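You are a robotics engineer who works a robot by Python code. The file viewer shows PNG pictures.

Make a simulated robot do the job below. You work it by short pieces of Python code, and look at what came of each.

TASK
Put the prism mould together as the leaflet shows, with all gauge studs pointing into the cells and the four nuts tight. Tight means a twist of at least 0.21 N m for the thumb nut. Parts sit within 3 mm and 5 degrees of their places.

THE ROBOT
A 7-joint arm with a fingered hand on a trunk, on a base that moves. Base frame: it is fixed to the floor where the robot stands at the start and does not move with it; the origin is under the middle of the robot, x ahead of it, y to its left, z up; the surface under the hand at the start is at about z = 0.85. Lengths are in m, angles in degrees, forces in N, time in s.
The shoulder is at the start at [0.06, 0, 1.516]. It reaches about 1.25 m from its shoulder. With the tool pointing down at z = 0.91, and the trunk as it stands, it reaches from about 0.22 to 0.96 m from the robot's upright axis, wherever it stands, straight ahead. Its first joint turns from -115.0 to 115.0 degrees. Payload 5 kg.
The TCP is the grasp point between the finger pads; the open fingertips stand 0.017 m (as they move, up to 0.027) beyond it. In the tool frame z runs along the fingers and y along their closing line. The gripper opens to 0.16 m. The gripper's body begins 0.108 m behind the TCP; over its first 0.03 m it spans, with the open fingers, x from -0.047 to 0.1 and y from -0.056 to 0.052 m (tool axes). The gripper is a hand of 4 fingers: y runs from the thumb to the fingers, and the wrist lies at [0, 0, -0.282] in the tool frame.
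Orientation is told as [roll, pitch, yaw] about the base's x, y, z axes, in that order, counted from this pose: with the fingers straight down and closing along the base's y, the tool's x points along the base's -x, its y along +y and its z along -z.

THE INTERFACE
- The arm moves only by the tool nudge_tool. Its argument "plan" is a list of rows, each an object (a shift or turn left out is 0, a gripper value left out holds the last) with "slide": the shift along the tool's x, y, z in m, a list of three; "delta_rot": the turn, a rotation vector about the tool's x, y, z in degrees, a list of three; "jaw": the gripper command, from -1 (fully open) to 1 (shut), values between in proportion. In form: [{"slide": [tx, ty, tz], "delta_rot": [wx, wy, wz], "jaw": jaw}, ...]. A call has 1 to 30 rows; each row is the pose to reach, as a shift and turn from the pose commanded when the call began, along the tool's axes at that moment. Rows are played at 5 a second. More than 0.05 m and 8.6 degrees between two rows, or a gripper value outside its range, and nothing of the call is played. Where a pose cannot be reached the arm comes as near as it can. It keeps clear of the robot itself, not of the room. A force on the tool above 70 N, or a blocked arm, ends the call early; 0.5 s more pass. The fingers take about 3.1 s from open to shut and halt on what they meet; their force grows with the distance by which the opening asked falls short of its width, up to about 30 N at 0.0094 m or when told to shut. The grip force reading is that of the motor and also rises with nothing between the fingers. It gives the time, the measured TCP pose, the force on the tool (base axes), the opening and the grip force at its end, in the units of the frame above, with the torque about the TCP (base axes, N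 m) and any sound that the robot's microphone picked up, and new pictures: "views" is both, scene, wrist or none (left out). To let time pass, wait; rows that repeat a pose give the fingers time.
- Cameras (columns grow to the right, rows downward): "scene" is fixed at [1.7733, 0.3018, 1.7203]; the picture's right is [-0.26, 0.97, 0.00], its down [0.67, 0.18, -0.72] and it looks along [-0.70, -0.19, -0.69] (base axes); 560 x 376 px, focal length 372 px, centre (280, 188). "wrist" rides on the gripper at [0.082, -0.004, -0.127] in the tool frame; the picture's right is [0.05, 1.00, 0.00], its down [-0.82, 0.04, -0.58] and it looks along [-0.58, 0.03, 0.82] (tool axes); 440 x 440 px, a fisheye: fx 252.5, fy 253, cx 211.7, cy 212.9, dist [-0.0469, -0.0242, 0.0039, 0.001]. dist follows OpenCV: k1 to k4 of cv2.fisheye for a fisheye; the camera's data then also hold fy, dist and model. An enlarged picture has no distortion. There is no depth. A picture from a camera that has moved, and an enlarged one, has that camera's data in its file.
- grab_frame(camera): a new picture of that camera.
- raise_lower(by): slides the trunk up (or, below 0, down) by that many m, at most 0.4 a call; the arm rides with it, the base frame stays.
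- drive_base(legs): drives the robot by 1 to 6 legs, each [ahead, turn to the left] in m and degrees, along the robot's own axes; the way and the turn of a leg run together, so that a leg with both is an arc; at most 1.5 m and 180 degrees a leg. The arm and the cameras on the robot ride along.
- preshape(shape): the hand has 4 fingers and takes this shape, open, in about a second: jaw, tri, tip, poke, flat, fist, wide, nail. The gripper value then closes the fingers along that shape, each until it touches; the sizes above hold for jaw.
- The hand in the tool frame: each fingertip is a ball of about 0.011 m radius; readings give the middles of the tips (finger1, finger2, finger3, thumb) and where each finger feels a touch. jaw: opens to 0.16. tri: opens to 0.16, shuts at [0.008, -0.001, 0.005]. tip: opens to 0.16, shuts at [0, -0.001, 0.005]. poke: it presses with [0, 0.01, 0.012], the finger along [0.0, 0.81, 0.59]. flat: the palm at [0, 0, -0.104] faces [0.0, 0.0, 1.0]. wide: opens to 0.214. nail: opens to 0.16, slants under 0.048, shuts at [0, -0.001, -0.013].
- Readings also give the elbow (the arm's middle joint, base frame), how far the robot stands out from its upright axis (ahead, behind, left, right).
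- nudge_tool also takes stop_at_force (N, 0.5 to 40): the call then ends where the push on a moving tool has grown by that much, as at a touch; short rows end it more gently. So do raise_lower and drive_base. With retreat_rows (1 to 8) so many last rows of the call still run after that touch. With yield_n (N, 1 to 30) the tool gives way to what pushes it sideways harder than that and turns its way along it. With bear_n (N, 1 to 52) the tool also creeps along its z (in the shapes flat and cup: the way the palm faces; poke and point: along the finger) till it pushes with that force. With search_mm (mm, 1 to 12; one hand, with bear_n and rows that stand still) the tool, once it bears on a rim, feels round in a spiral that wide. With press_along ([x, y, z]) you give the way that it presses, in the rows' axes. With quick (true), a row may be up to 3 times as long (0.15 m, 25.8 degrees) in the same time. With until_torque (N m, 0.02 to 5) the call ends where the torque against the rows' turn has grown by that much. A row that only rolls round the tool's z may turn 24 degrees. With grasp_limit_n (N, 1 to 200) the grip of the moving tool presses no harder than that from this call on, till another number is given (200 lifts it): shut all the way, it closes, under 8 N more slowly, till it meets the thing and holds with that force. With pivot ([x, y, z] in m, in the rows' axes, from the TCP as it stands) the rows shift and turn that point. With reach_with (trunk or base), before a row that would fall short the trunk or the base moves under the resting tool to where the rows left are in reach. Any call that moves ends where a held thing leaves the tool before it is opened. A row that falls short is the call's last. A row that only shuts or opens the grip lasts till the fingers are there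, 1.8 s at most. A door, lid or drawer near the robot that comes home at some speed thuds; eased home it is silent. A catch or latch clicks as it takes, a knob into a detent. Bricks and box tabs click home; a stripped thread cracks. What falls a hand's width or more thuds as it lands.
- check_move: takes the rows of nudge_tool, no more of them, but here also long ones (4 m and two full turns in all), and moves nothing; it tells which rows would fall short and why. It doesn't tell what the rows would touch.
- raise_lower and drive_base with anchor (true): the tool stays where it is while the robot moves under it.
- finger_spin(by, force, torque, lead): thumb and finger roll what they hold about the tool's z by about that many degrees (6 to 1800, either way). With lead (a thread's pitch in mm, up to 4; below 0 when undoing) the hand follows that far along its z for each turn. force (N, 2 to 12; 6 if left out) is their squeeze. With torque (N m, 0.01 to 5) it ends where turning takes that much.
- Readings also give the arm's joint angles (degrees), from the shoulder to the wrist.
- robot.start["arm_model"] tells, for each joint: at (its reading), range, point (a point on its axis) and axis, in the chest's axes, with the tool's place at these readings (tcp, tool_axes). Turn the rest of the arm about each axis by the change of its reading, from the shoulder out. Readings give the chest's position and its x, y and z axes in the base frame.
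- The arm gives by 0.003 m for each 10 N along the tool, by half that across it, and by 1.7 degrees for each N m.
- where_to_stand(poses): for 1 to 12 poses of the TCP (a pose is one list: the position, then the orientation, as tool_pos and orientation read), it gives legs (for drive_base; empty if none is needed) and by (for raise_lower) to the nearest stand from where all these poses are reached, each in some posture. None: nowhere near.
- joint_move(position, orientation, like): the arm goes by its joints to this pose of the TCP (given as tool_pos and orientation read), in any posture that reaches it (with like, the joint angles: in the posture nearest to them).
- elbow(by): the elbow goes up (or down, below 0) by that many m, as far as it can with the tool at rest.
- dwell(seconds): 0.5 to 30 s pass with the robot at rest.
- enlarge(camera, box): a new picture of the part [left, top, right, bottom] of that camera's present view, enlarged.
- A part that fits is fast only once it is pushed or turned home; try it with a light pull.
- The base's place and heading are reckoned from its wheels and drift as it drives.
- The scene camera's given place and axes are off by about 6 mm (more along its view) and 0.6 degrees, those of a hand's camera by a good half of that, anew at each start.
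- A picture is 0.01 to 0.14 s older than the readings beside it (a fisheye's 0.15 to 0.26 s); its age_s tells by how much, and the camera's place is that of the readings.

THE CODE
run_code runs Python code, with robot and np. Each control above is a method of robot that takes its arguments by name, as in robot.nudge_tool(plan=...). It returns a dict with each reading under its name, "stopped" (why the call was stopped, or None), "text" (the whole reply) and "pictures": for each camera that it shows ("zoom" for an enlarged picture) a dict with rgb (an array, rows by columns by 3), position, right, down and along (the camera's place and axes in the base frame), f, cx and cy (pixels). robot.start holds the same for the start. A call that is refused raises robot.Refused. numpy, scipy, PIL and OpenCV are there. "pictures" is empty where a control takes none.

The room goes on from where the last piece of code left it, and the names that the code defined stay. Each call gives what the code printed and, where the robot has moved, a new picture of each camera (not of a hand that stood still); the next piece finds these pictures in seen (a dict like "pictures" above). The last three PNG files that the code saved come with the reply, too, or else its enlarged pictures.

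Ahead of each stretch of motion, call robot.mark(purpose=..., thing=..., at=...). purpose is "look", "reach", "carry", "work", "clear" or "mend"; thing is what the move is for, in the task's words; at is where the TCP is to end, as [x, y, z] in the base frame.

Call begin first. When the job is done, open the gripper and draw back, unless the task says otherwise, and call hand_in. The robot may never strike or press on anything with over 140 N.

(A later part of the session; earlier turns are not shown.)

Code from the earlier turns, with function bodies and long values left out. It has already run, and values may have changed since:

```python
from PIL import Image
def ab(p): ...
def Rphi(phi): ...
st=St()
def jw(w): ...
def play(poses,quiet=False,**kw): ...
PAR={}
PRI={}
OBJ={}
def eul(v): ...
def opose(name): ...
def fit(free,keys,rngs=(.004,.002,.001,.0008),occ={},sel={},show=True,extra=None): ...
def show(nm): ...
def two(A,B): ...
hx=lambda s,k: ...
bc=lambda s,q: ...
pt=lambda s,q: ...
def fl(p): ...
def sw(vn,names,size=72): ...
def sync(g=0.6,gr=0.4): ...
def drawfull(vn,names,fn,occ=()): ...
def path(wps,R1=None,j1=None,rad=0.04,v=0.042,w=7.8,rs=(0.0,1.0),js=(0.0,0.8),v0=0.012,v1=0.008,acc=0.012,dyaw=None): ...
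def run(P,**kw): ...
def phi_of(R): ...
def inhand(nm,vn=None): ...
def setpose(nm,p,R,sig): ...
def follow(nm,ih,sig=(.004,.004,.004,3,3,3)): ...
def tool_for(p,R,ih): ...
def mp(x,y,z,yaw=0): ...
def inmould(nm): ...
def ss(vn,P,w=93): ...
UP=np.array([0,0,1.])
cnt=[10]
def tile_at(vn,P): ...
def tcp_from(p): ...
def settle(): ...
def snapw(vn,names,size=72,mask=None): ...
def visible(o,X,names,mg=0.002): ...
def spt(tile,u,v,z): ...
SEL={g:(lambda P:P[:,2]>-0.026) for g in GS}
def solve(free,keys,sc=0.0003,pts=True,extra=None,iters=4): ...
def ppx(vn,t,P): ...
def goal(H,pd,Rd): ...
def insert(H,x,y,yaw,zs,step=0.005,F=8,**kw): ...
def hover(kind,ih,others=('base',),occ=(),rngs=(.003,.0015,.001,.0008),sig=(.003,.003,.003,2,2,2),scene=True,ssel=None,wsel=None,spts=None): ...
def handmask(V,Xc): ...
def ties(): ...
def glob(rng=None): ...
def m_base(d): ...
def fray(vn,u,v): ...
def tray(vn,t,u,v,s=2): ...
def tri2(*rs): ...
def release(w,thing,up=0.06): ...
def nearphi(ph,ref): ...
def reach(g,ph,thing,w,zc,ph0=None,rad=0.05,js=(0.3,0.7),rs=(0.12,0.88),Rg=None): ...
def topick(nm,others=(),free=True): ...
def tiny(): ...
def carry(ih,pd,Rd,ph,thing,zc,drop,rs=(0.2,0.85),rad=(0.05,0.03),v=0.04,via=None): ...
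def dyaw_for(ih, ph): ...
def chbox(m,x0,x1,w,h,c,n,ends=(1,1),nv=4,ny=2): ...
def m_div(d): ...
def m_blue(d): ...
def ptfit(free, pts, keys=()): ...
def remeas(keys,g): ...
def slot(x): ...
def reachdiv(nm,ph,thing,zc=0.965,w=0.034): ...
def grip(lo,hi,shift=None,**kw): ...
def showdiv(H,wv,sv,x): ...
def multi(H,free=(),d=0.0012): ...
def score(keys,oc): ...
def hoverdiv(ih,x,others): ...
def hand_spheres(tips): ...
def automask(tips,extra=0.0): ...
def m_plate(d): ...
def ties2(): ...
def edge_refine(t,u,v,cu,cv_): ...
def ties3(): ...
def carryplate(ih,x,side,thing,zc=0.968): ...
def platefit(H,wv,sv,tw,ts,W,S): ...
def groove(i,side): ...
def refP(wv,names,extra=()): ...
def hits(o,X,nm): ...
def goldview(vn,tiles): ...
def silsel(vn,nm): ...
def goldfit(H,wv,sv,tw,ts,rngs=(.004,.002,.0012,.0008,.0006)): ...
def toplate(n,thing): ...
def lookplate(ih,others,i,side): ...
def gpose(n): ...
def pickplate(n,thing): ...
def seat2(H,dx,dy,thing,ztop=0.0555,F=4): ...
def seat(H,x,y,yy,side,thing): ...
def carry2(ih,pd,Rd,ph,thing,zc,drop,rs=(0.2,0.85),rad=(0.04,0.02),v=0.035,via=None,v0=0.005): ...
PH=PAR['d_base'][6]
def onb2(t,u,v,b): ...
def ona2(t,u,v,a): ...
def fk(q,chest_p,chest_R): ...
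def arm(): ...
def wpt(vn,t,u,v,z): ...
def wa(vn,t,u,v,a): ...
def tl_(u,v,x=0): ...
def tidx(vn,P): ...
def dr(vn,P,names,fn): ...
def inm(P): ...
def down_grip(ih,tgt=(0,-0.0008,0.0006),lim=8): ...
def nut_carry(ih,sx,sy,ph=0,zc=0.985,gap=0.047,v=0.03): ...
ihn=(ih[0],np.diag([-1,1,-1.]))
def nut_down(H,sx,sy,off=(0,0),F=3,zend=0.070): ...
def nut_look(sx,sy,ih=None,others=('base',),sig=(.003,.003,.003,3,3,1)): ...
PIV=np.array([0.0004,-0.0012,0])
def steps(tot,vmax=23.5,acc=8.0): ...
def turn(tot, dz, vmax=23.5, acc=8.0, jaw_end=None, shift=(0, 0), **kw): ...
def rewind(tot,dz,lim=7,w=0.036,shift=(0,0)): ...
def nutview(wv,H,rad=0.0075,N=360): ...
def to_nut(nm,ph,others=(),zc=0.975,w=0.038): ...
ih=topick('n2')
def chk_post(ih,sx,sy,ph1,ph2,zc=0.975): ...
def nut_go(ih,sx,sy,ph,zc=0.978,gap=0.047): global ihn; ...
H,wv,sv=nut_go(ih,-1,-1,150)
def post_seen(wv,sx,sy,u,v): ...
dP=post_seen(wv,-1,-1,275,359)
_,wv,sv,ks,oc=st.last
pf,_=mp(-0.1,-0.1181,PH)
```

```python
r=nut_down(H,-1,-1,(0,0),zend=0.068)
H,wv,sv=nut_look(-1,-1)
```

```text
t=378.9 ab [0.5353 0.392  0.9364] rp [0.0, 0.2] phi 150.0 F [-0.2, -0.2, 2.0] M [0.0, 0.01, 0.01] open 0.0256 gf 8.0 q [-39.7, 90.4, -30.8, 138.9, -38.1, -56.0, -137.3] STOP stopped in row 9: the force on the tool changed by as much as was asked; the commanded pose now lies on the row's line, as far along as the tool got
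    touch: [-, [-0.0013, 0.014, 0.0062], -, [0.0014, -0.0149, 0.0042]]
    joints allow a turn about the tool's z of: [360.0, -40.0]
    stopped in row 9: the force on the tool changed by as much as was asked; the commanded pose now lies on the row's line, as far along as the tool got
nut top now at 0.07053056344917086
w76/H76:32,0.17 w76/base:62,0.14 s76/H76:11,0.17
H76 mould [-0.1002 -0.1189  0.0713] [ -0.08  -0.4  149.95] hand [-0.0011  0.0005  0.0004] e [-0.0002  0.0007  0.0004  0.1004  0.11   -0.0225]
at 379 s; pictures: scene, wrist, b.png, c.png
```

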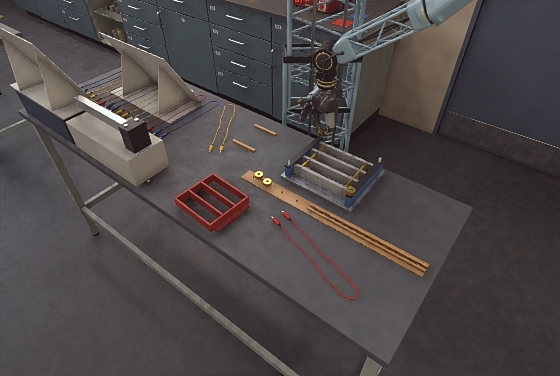

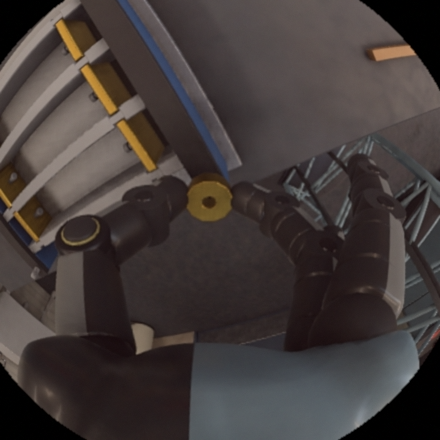

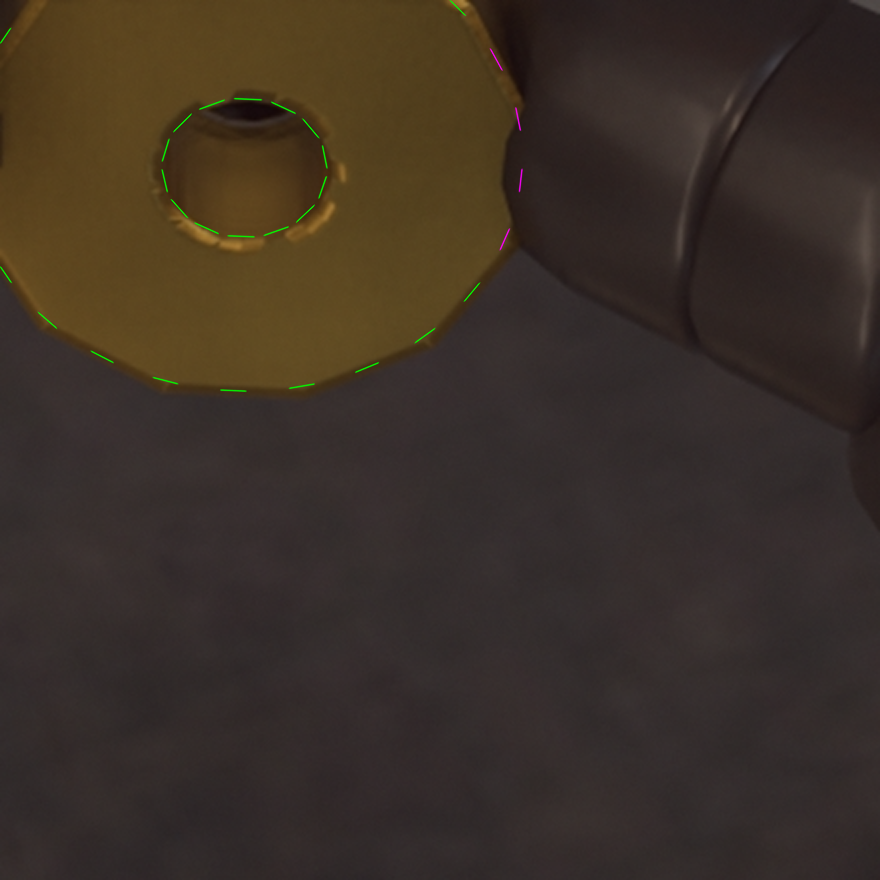

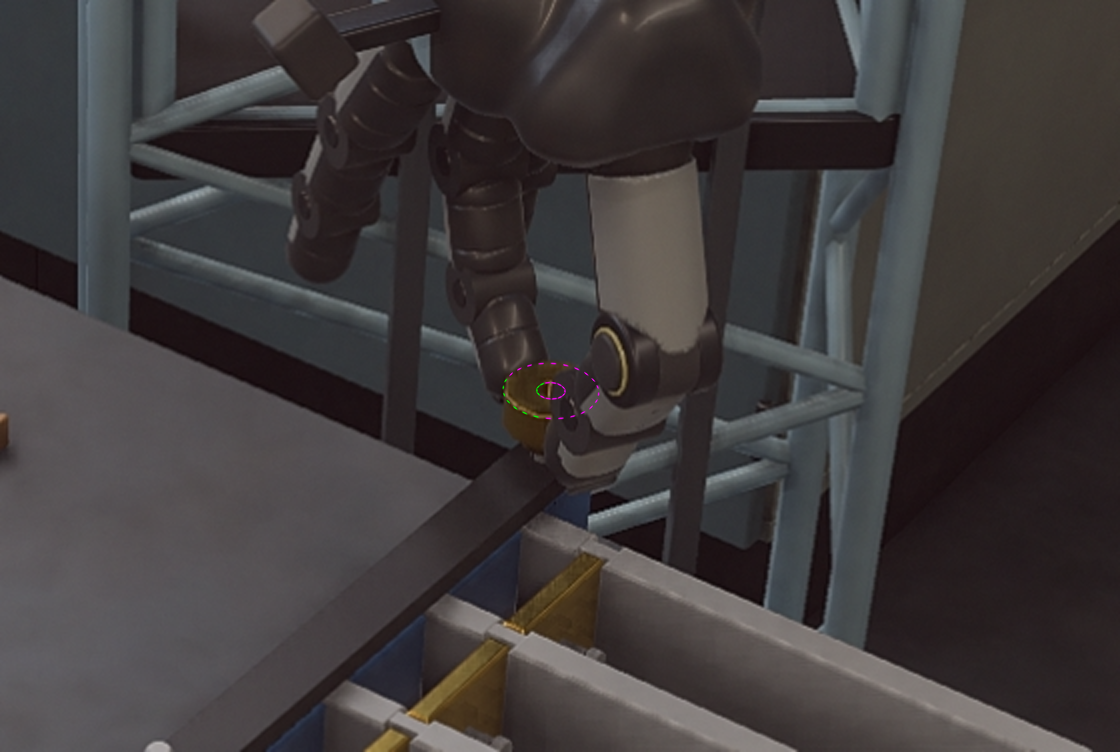

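```python
def setpiv(H,wv):
    global PIV
    q=inhand(H,wv)[0];PIV=np.array([q[0]-0.0006,q[1]-0.001,0]);return q
NOM=np.array([0.0002,-0.0012,0])
def rewind(tot,dz,lim=7,w=0.036):
    # wind back about the nut's axis and re-centre the pinch on it
    global PIV
    play([(st.cp,st.cR,jw(w))],quiet=True)
    d=PIV-NOM;c_,s_=np.cos(np.radians(-tot)),np.sin(np.radians(-tot))
    sh=(c_*d[0]-s_*d[1],s_*d[0]+c_*d[1])
    r=turn(-tot,dz,jaw_end=1.0,grasp_limit_n=lim,shift=sh);PIV=NOM.copy();return r
setpiv(H,wv);print(PIV)
robot.mark(purpose='work',thing='thumb nut',at=fl(st.p-UP*0.003))
r=turn(400,0.0012,until_torque=0.09)
if not r['stopped']:
    r=rewind(420,0.0)
    r=turn(420,0.0014,until_torque=0.09)
H,wv,sv=nut_look(-1,-1)
```

```text
[-0.0017 -0.0005  0.    ]
t=383.1 ab [0.535  0.3906 0.9361] rp [0.4, -0.2] phi 109.7 F [-1.3, -2.4, -0.1] M [0.02, 0.03, 0.06] open 0.0256 gf 7.8 q [80.3, 108.7, 41.7, 139.0, 40.6, -77.0, 92.4]  
    touch: [-, [-0.0007, 0.0137, 0.0058], -, [0.001, -0.0144, 0.0042]]
    joints allow a turn about the tool's z of: [0.0, -360.0]
   phi -250.3 tips [-0.0005, 0.0212, 0.0057] [-0.0001, -0.0231, 0.004]
Traceback (most recent call last):
  File "code146", line 16, in <module>
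    r=rewind(420,0.0)
  File "code146", line 11, in rewind
    r=turn(-tot,dz,jaw_end=1.0,grasp_limit_n=lim,shift=sh);PIV=NOM.copy();return r
  File "code130", line 16, in turn
    r=robot.nudge_tool(plan=rows,pivot=[float(x) for x in PIV],**kw);upd(r)
Refused: -412.07547169811323 is not a number from -400 to 400
at 385 s; pictures: scene, wrist
```

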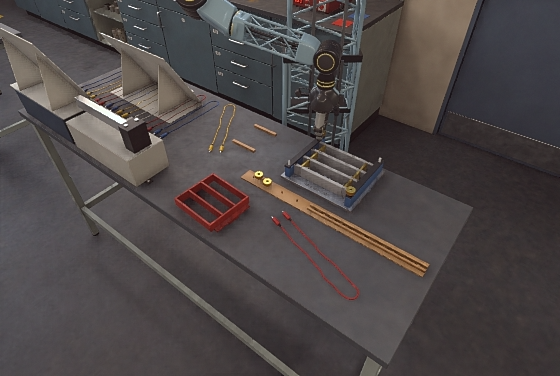

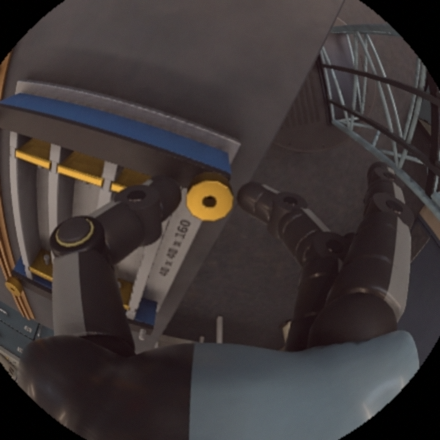

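```python
print(st.r['elbow'],ab(st.r['elbow']))
def rewind(tot,dz,lim=7,w=0.036,opened=False):
    global PIV
    if not opened: play([(st.cp,st.cR,jw(w))],quiet=True)
    d=PIV-NOM;c_,s_=np.cos(np.radians(-tot)),np.sin(np.radians(-tot))
    sh=(c_*d[0]-s_*d[1],s_*d[0]+c_*d[1])
    r=turn(-tot,dz,jaw_end=1.0,grasp_limit_n=lim,shift=sh);PIV=NOM.copy();return r
r=rewind(399.9,0.0,opened=True)
H,wv,sv=nut_look(-1,-1);print(setpiv(H,wv))
```

```text
[0.6185, -0.2867, 1.3519] [ 0.6811 -0.0282  1.3519]
t=390.1 ab [0.5332 0.3927 0.9357] rp [0.2, 0.2] phi 149.9 F [0.1, -0.2, -0.4] M [-0.01, 0.04, 0.03] open 0.0251 gf 7.6 q [-45.2, 92.2, -34.0, 140.2, -40.4, -59.7, -131.1]  
    touch: [-, [-0.0016, 0.0149, 0.0058], -, [0.0024, -0.0142, 0.003]]
    joints allow a turn about the tool's z of: [360.0, -30.0]
   phi 149.9 tips [-0.0004, 0.023, 0.0051] [0.0002, -0.0256, 0.0043]
w77/H77:34,0.19 w77/base:65,0.13 s77/H77:16,0.10
H77 mould [-0.1001 -0.1184  0.0704] [  0.52  -0.94 149.86] hand [0.0015 0.0008 0.0006] e [ 0.0003  0.0005 -0.0001  0.0521  0.0448 -0.0128]
[0.0015 0.0008 0.0006]
at 390 s; pictures: scene, wrist, b.png, c.png
```

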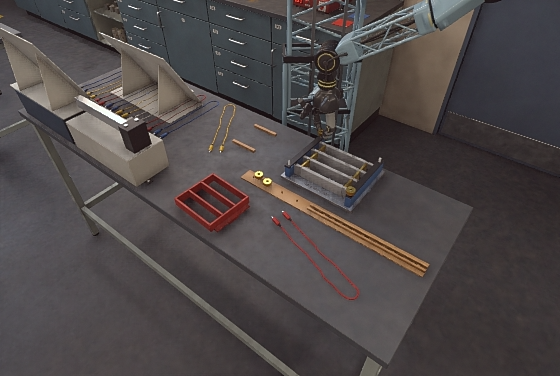

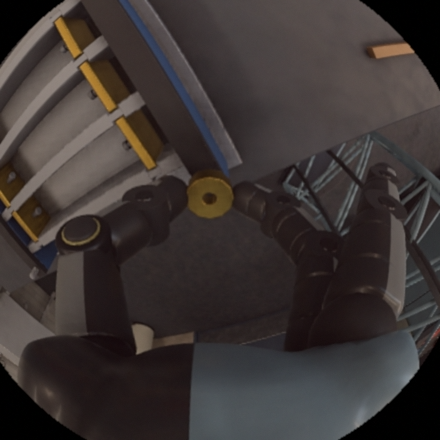

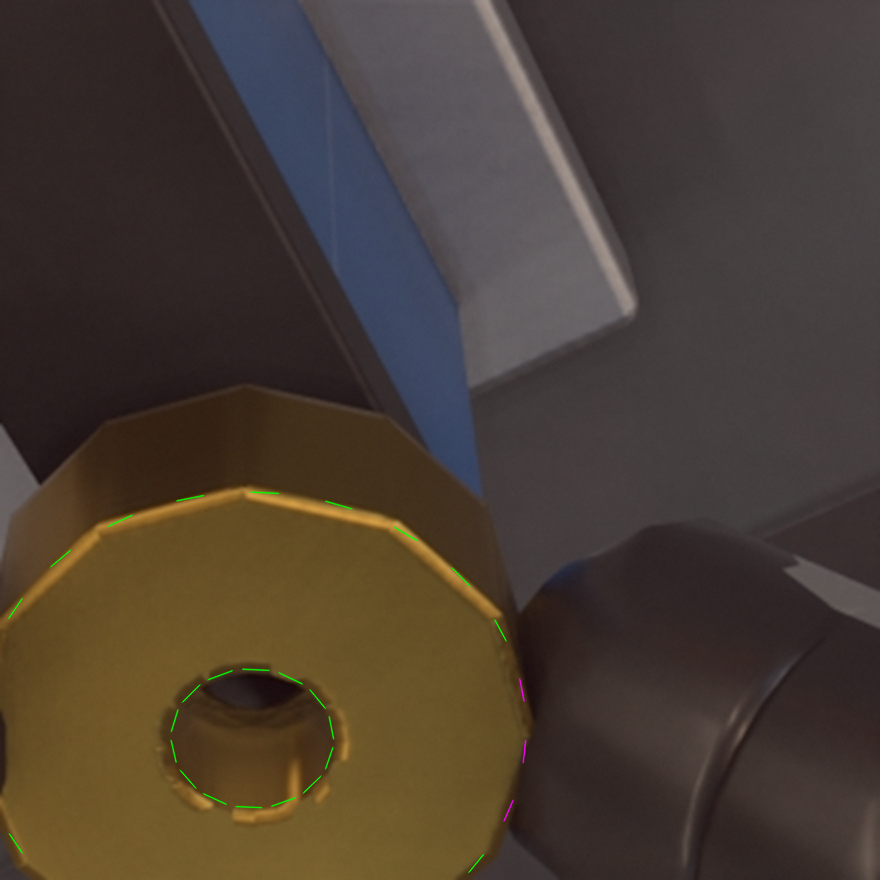

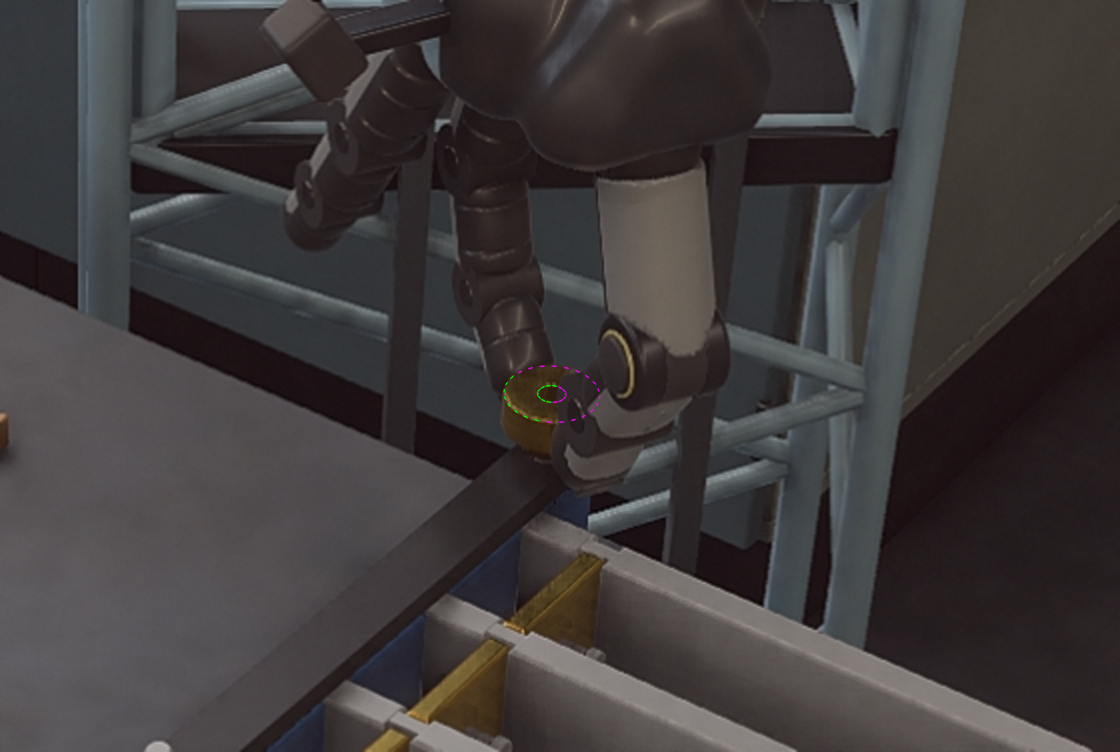

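```python
r=turn(390,0.0014,until_torque=0.09)
if not r['stopped']:
    r=rewind(399.9,-0.0003)
    r=turn(390,0.0013,until_torque=0.09)
H,wv,sv=nut_look(-1,-1);print(setpiv(H,wv))
```

```text
t=394.4 ab [0.5331 0.3941 0.9336] rp [0.0, -0.2] phi 119.4 F [-1.2, 0.0, 0.8] M [0.02, 0.02, 0.0] open 0.024 gf 6.7 q [75.3, 104.1, 41.0, 140.2, 41.5, -73.5, 88.5]  
    touch: [-, [-0.0011, 0.0138, 0.0064], -, [0.0019, -0.0138, 0.004]]
    joints allow a turn about the tool's z of: [20.0, -360.0]
   phi -240.6 tips [0.0002, 0.0221, 0.0062] [-0.0007, -0.0239, 0.0034]
t=401.5 ab [0.5339 0.391  0.9328] rp [-0.2, -0.1] phi 159.4 F [0.6, 2.1, 0.3] M [-0.01, -0.05, 0.02] open 0.0246 gf 7.5 q [-47.9, 94.6, -35.8, 140.4, -40.8, -63.3, -137.7]  
    touch: [-, [-0.0016, 0.0132, 0.0058], -, [0.0015, -0.0162, 0.0047]]
    joints allow a turn about the tool's z of: [360.0, -20.0]
   phi 159.4 tips [0.0, 0.022, 0.0054] [-0.0004, -0.0264, 0.0037]
t=405.8 ab [0.5327 0.3912 0.9333] rp [0.0, -0.3] phi 129.3 F [-0.2, -0.9, -0.6] M [-0.02, 0.06, 0.02] open 0.0238 gf 7.4 q [72.8, 102.0, 39.6, 139.8, 41.4, -70.7, 81.1]  
    touch: [-, [-0.0012, 0.0131, 0.0061], -, [0.0019, -0.015, 0.004]]
    joints allow a turn about the tool's z of: [30.0, -360.0]
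   phi -230.7 tips [0.0002, 0.021, 0.006] [-0.0004, -0.0264, 0.0037]
w78/H78:32,0.19 w78/base:44,0.21 s78/H78:5,0.05
H78 mould [-0.0995 -0.1185  0.068 ] [ -0.33  -0.36 129.46] hand [ 0.0004 -0.0002  0.0005] e [-0.0001 -0.      0.0001  0.0468 -0.036  -0.0034]
[ 0.0004 -0.0002  0.0005]
at 406 s; pictures: scene, wrist, b.png, c.png
```

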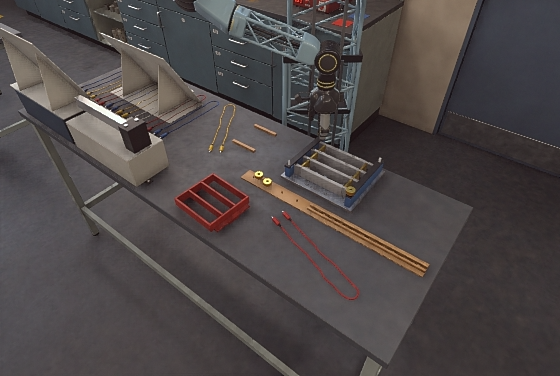

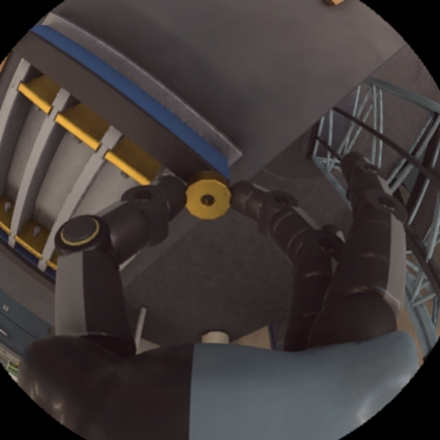

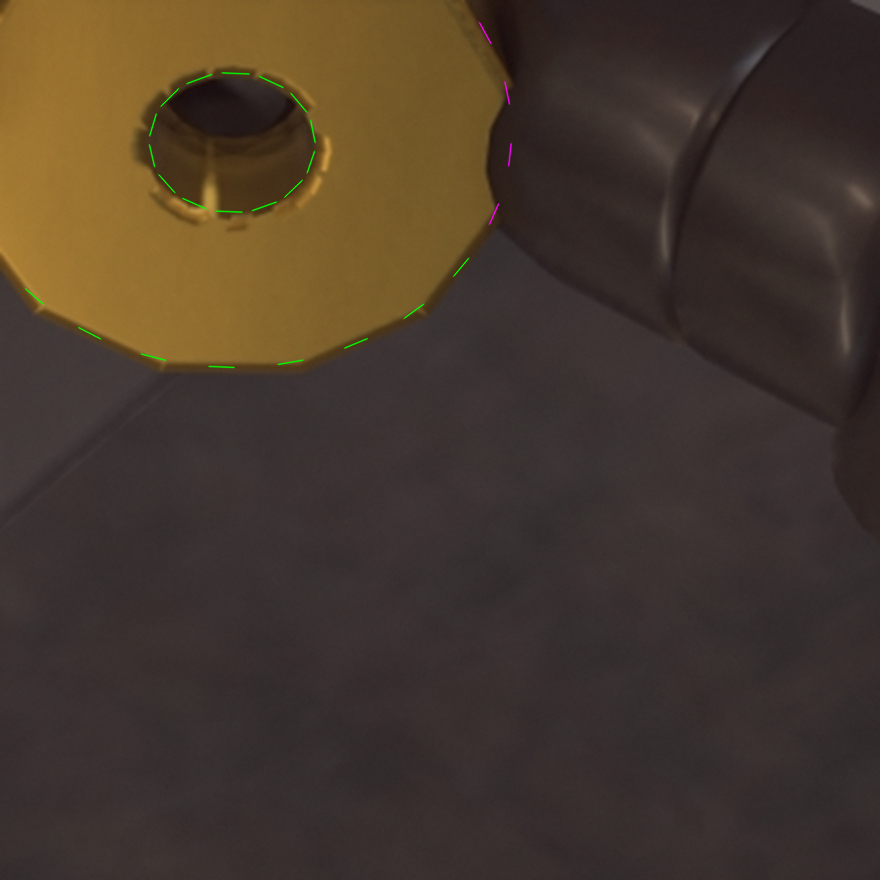

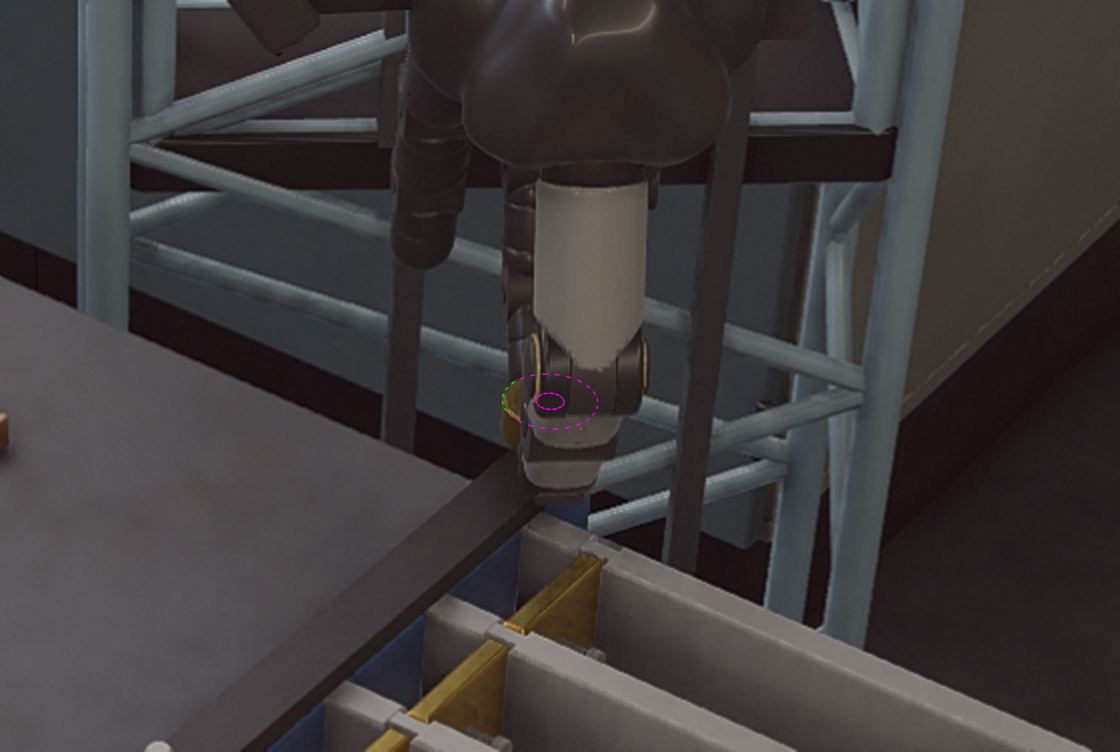

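```python
r=rewind(390,-0.0008)
r=turn(390,0.0012,until_torque=0.09)
H,wv,sv=nut_look(-1,-1);print(setpiv(H,wv))
```

```text
t=412.8 ab [0.5324 0.3912 0.9332] rp [0.1, -0.3] phi 159.7 F [-0.1, 0.1, 0.1] M [0.0, 0.01, -0.01] open 0.0247 gf 6.7 q [-48.0, 95.9, -35.0, 138.8, -40.3, -62.9, -137.2]  
    touch: [-, [0.0014, 0.0138, 0.0055], -, [-0.0009, -0.0158, 0.0044]]
    joints allow a turn about the tool's z of: [360.0, -20.0]
   phi 159.7 tips [0.0001, 0.0223, 0.0061] [-0.0001, -0.0259, 0.0041]
t=417.1 ab [0.5324 0.3936 0.9319] rp [-0.2, -0.2] phi 129.3 F [0.3, 0.4, 1.3] M [0.01, 0.0, 0.03] open 0.0242 gf 6.6 q [74.2, 104.1, 39.3, 138.9, 40.1, -71.7, 79.7]  
    touch: [-, [0.0029, 0.0133, 0.0063], -, [-0.0003, -0.0161, 0.0032]]
    joints allow a turn about the tool's z of: [20.0, -360.0]
   phi -230.7 tips [0.0001, 0.0223, 0.0061] [-0.0001, -0.0259, 0.0041]
w79/H79:34,0.14 w79/base:52,0.34 s79/H79:4,0.11
H79 mould [-0.0992 -0.1189  0.0658] [ -0.43   0.01 129.32] hand [0.0017 0.     0.0015] e [-0.0005  0.0006  0.     -0.0282  0.0618  0.1092]
[0.0017 0.     0.0015]
at 417 s; pictures: scene, wrist, b.png, c.png
```

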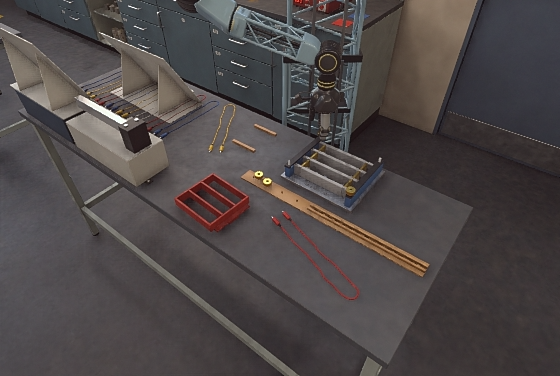

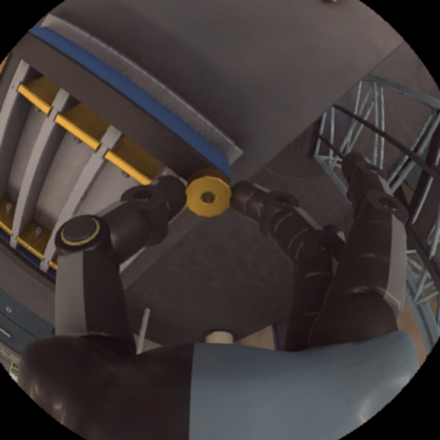

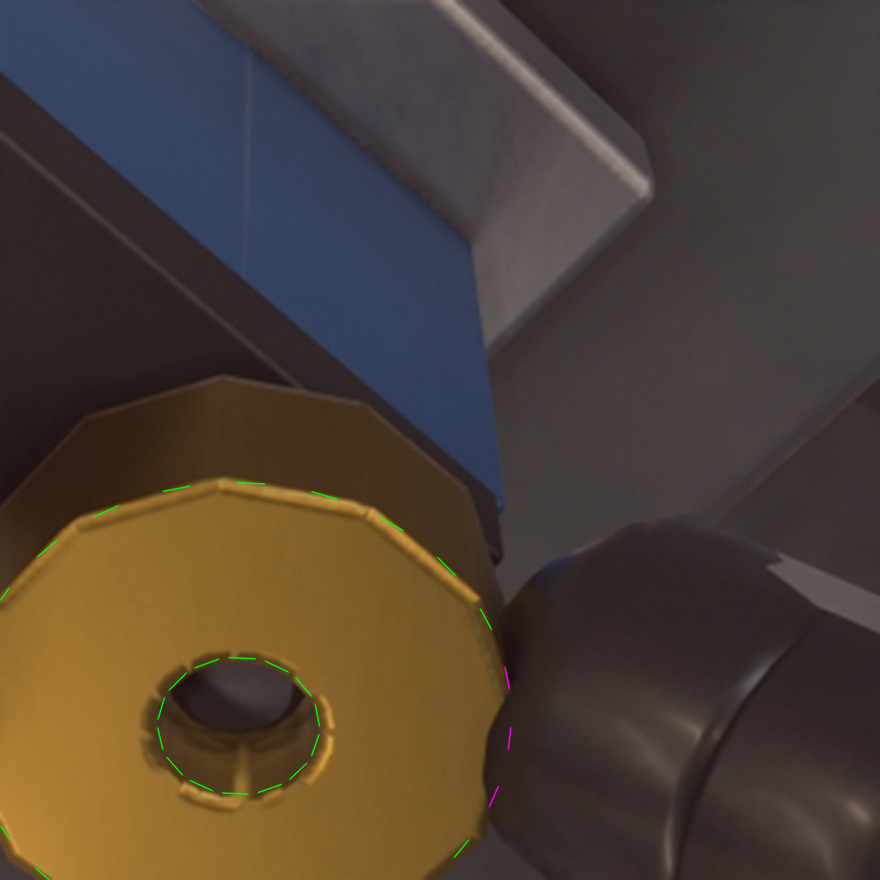

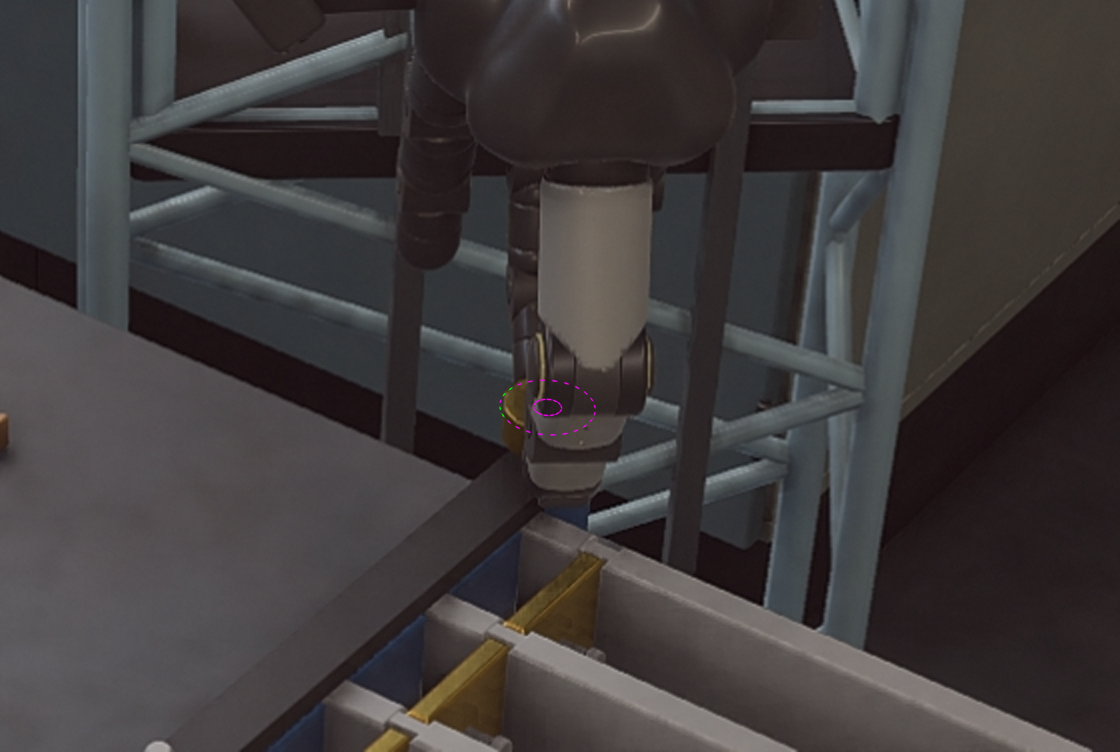

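```python
k0=cnt[0]
r=rewind(260,0.0010,lim=20)
if r['gripper_force']<15: r=play([(st.cp,st.cR,1.0)]*2)
m0=r['moment'][2]
r=turn(145,0.0003,vmax=5.0,acc=5.0,until_torque=float(0.31-np.clip(0.6*m0,-0.05,0.05)))
H,wv,sv=nut_look(-1,-1);print(setpiv(H,wv))
ims=[nutview('w%d'%k,'H%d'%k) for k in (k0,cnt[0])]
Image.fromarray(np.hstack(ims)).save('a.png')
```

```text
t=423.1 ab [0.5345 0.392  0.9311] rp [-0.1, 0.0] phi 29.6 F [0.9, -0.8, -1.0] M [0.01, 0.0, -0.05] open 0.0224 gf 20.1 q [-7.1, 78.0, -10.0, 138.7, -16.0, -37.7, -62.6]  
    touch: [-, [0.0011, 0.0138, 0.0066], -, [-0.0004, -0.0134, 0.0041]]
    joints allow a turn about the tool's z of: [280.0, -150.0]
   phi 29.6 tips [0.0001, 0.0202, 0.0063] [0.0, -0.0236, 0.0044]
t=428.5 ab [0.5342 0.3915 0.9303] rp [0.1, -0.1] phi -25.7 F [-1.3, -1.2, -0.3] M [0.0, -0.02, 0.07] open 0.023 gf 19.8 q [9.7, 77.7, 1.4, 138.1, 2.3, -35.8, -36.6] STOP stopped in row 13: the torque grew by the amount asked; the commanded pose is now the measured one
    touch: [-, [-0.0016, 0.0142, 0.0061], -, [0.0007, -0.0143, 0.0046]]
    joints allow a turn about the tool's z of: [220.0, -200.0]
    stopped in row 13: the torque grew by the amount asked; the commanded pose is now the measured one
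   phi -25.7 tips [0.0001, 0.0202, 0.0063] [0.0, -0.0236, 0.0044]
w80/H80:29,0.16 w80/base:83,0.19 s80/H80:5,0.13
H80 mould [-0.1    -0.1187  0.066 ] [  0.23  -1.31 -25.71] hand [0.0008 0.0005 0.0002] e [-0.0002  0.0002  0.0003  0.0708 -0.008   0.0897]
[0.0008 0.0005 0.0002]
at 429 s; pictures: scene, wrist, b.png, c.png, a.png
```

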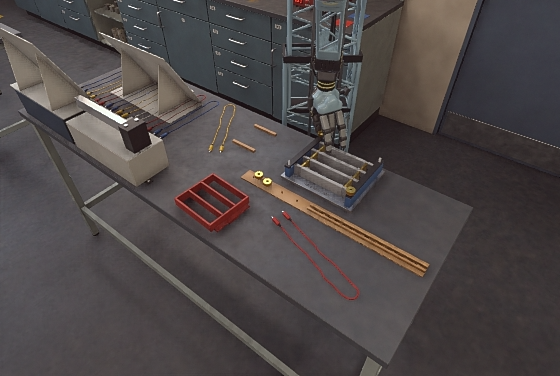

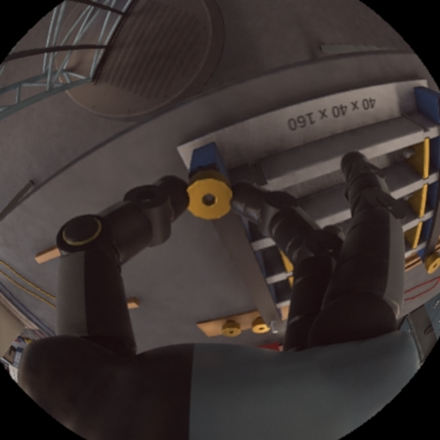

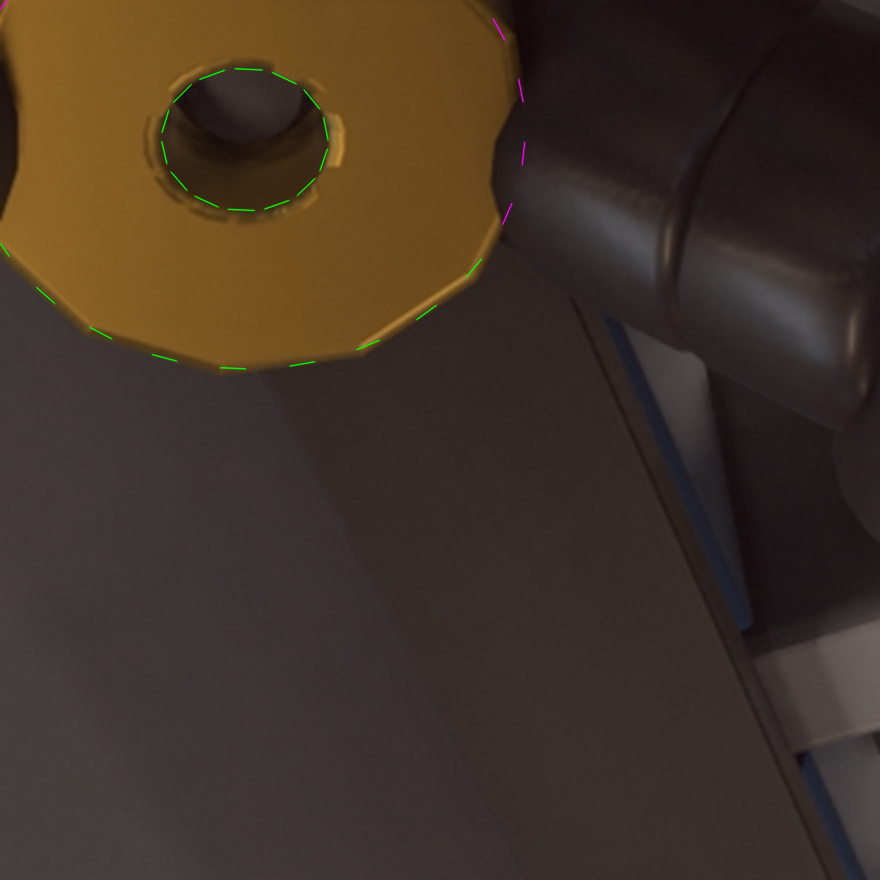

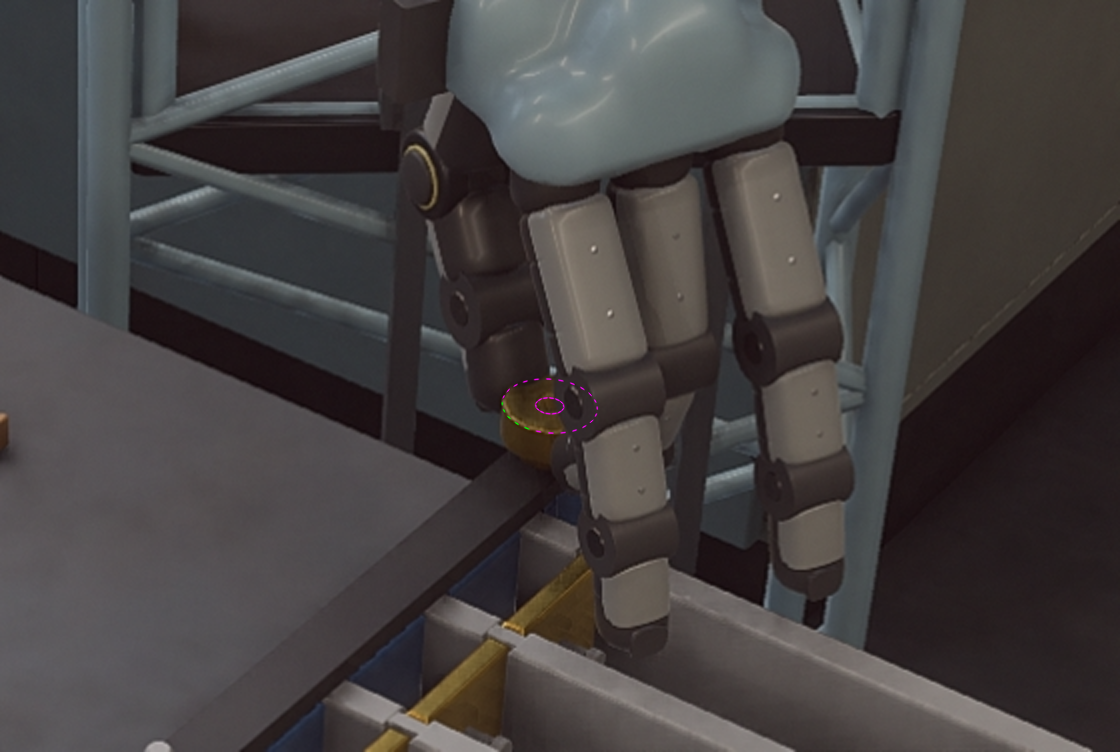

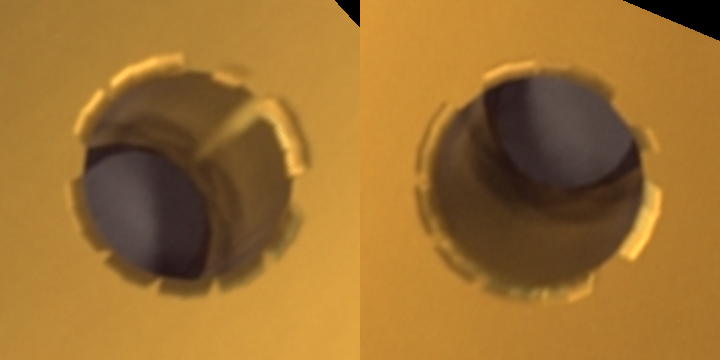

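```python
k0=cnt[0]
r=turn(24,0.0,vmax=2.0,acc=2.0,until_torque=0.27)
H,wv,sv=nut_look(-1,-1)
ims=[nutview('w%d'%k,'H%d'%k) for k in (k0,cnt[0])]
Image.fromarray(np.hstack(ims)).save('a.png')
```

```text
t=429.8 ab [0.5343 0.3914 0.9303] rp [0.2, 0.1] phi -30.8 F [0.7, 0.1, 0.7] M [0.01, 0.02, 0.34] open 0.0231 gf 19.6 q [11.2, 77.8, 2.4, 138.1, 3.8, -36.1, -34.0] STOP stopped in row 4: the torque grew by the amount asked; the commanded pose is now the measured one
    touch: [-, [0.0, 0.014, 0.006], -, [0.0026, -0.0137, 0.004]]
    joints allow a turn about the tool's z of: [210.0, -200.0]
    stopped in row 4: the torque grew by the amount asked; the commanded pose is now the measured one
   phi -30.8 tips [0.0001, 0.0202, 0.0063] [0.0, -0.0236, 0.0044]
w81/H81:28,0.18 w81/base:57,0.18 s81/H81:3,0.12
H81 mould [-0.0998 -0.1184  0.0661] [  0.38  -0.48 -30.66] hand [ 0.0017  0.0005 -0.0009] e [ 0.0007  0.0001 -0.      0.015   0.0008 -0.1079]
at 430 s; pictures: scene, wrist, b.png, c.png, a.png
```

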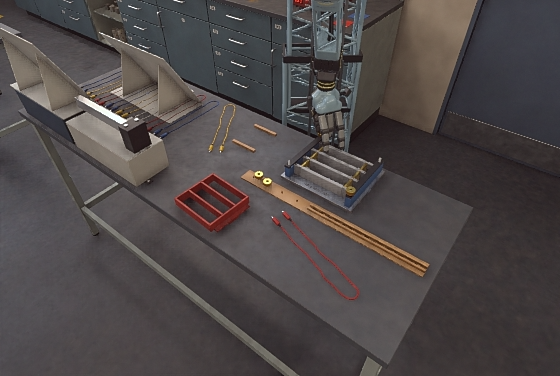

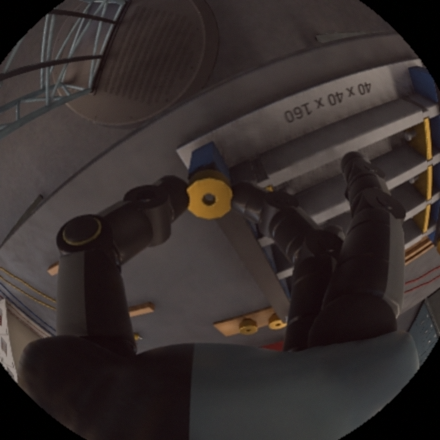

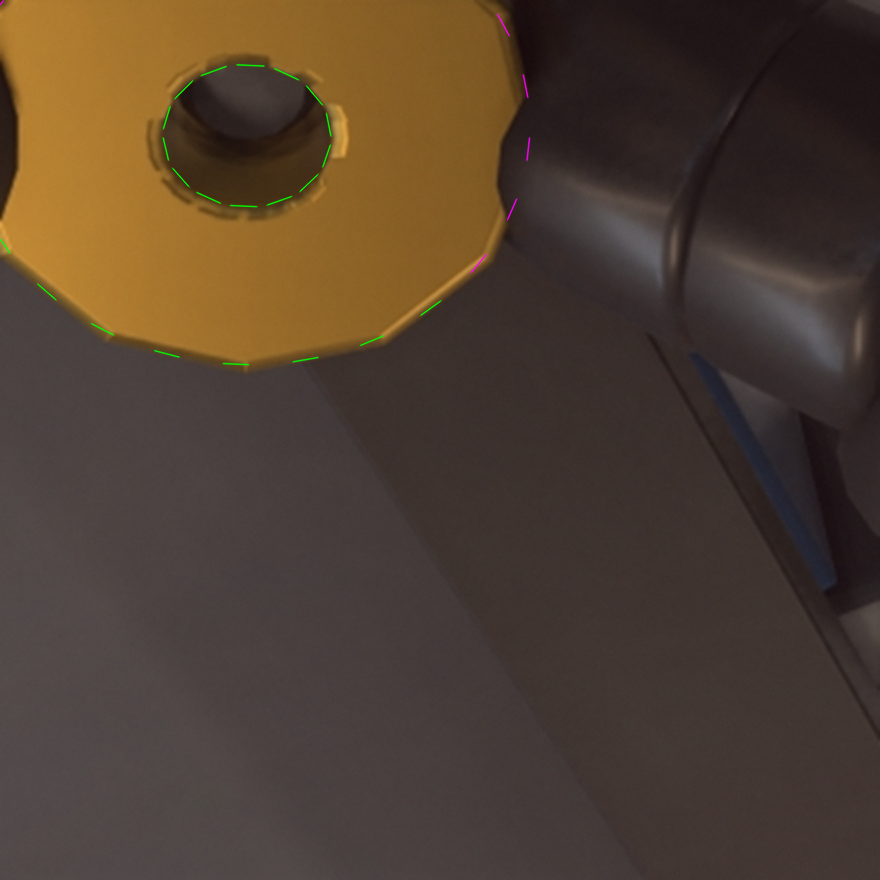

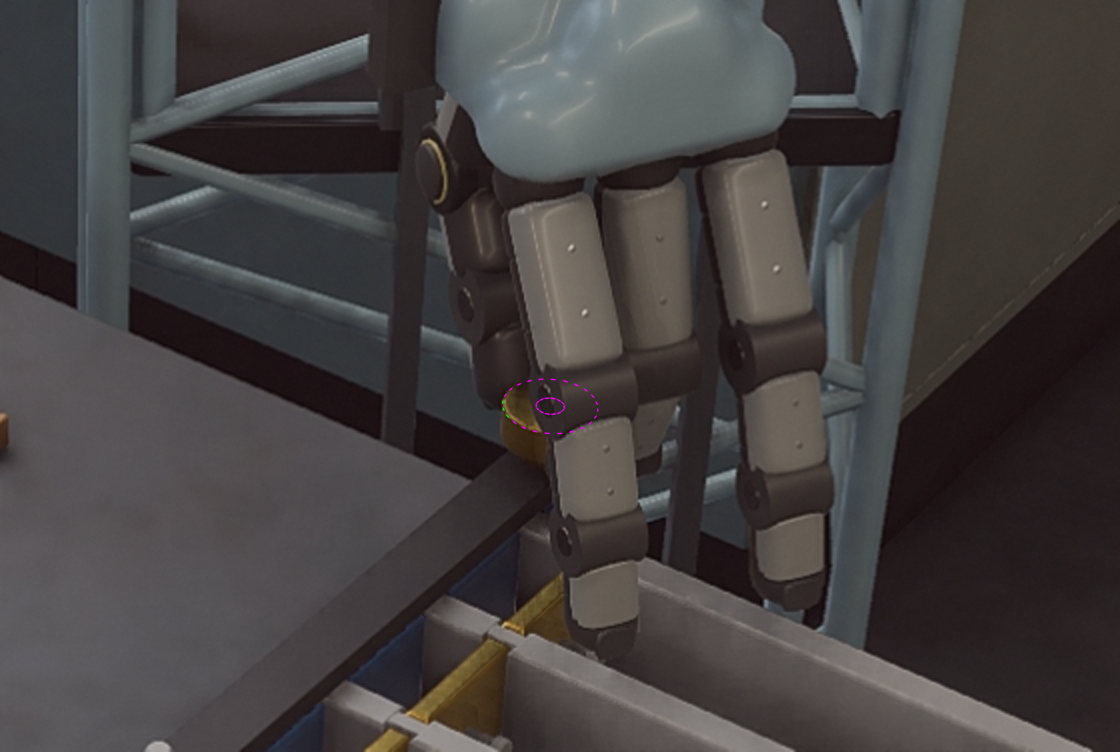

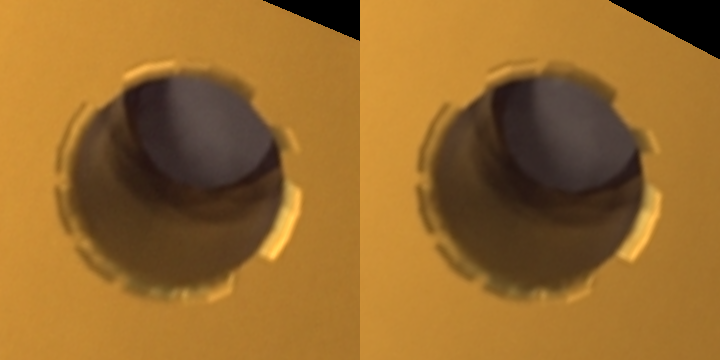

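```python
OBJ['N2']='nut';setpose('N2',*mp(-0.1,-0.1181,0.0665,0),(.0005,.0005,.0005,.2,.2,.3))
ih=to_nut('n1',-51,('n0',),w=0.036)
```

```text
t=434.4 ab [0.8142 0.3601 0.8974] rp [0.0, 0.2] phi -51.4 F [0.1, 0.6, 1.5] M [0.01, 0.01, 0.03] open 0.0369 gf 0.1 q [27.6, 74.1, 0.2, 108.3, 1.4, -2.3, -28.4]  
    mean force: [0.29, -0.09, -0.51]
    joints allow a turn about the tool's z of: [310.0, -260.0]
[[0.0302, 0.124, -0.0146], [-0.0001, 0.0291, 0.0062], [-0.0301, 0.1246, -0.0151], [-0.0001, -0.0312, 0.0036]]
w82/n1:38,0.12 w82/n0:7,0.07
e [-0.001  -0.      0.0001 -0.0255  0.0038  0.1702] in hand [0.0019 0.0011 0.0229] [  0.12  -0.15 -73.62]
at 434 s; pictures: scene, wrist, a.png
```

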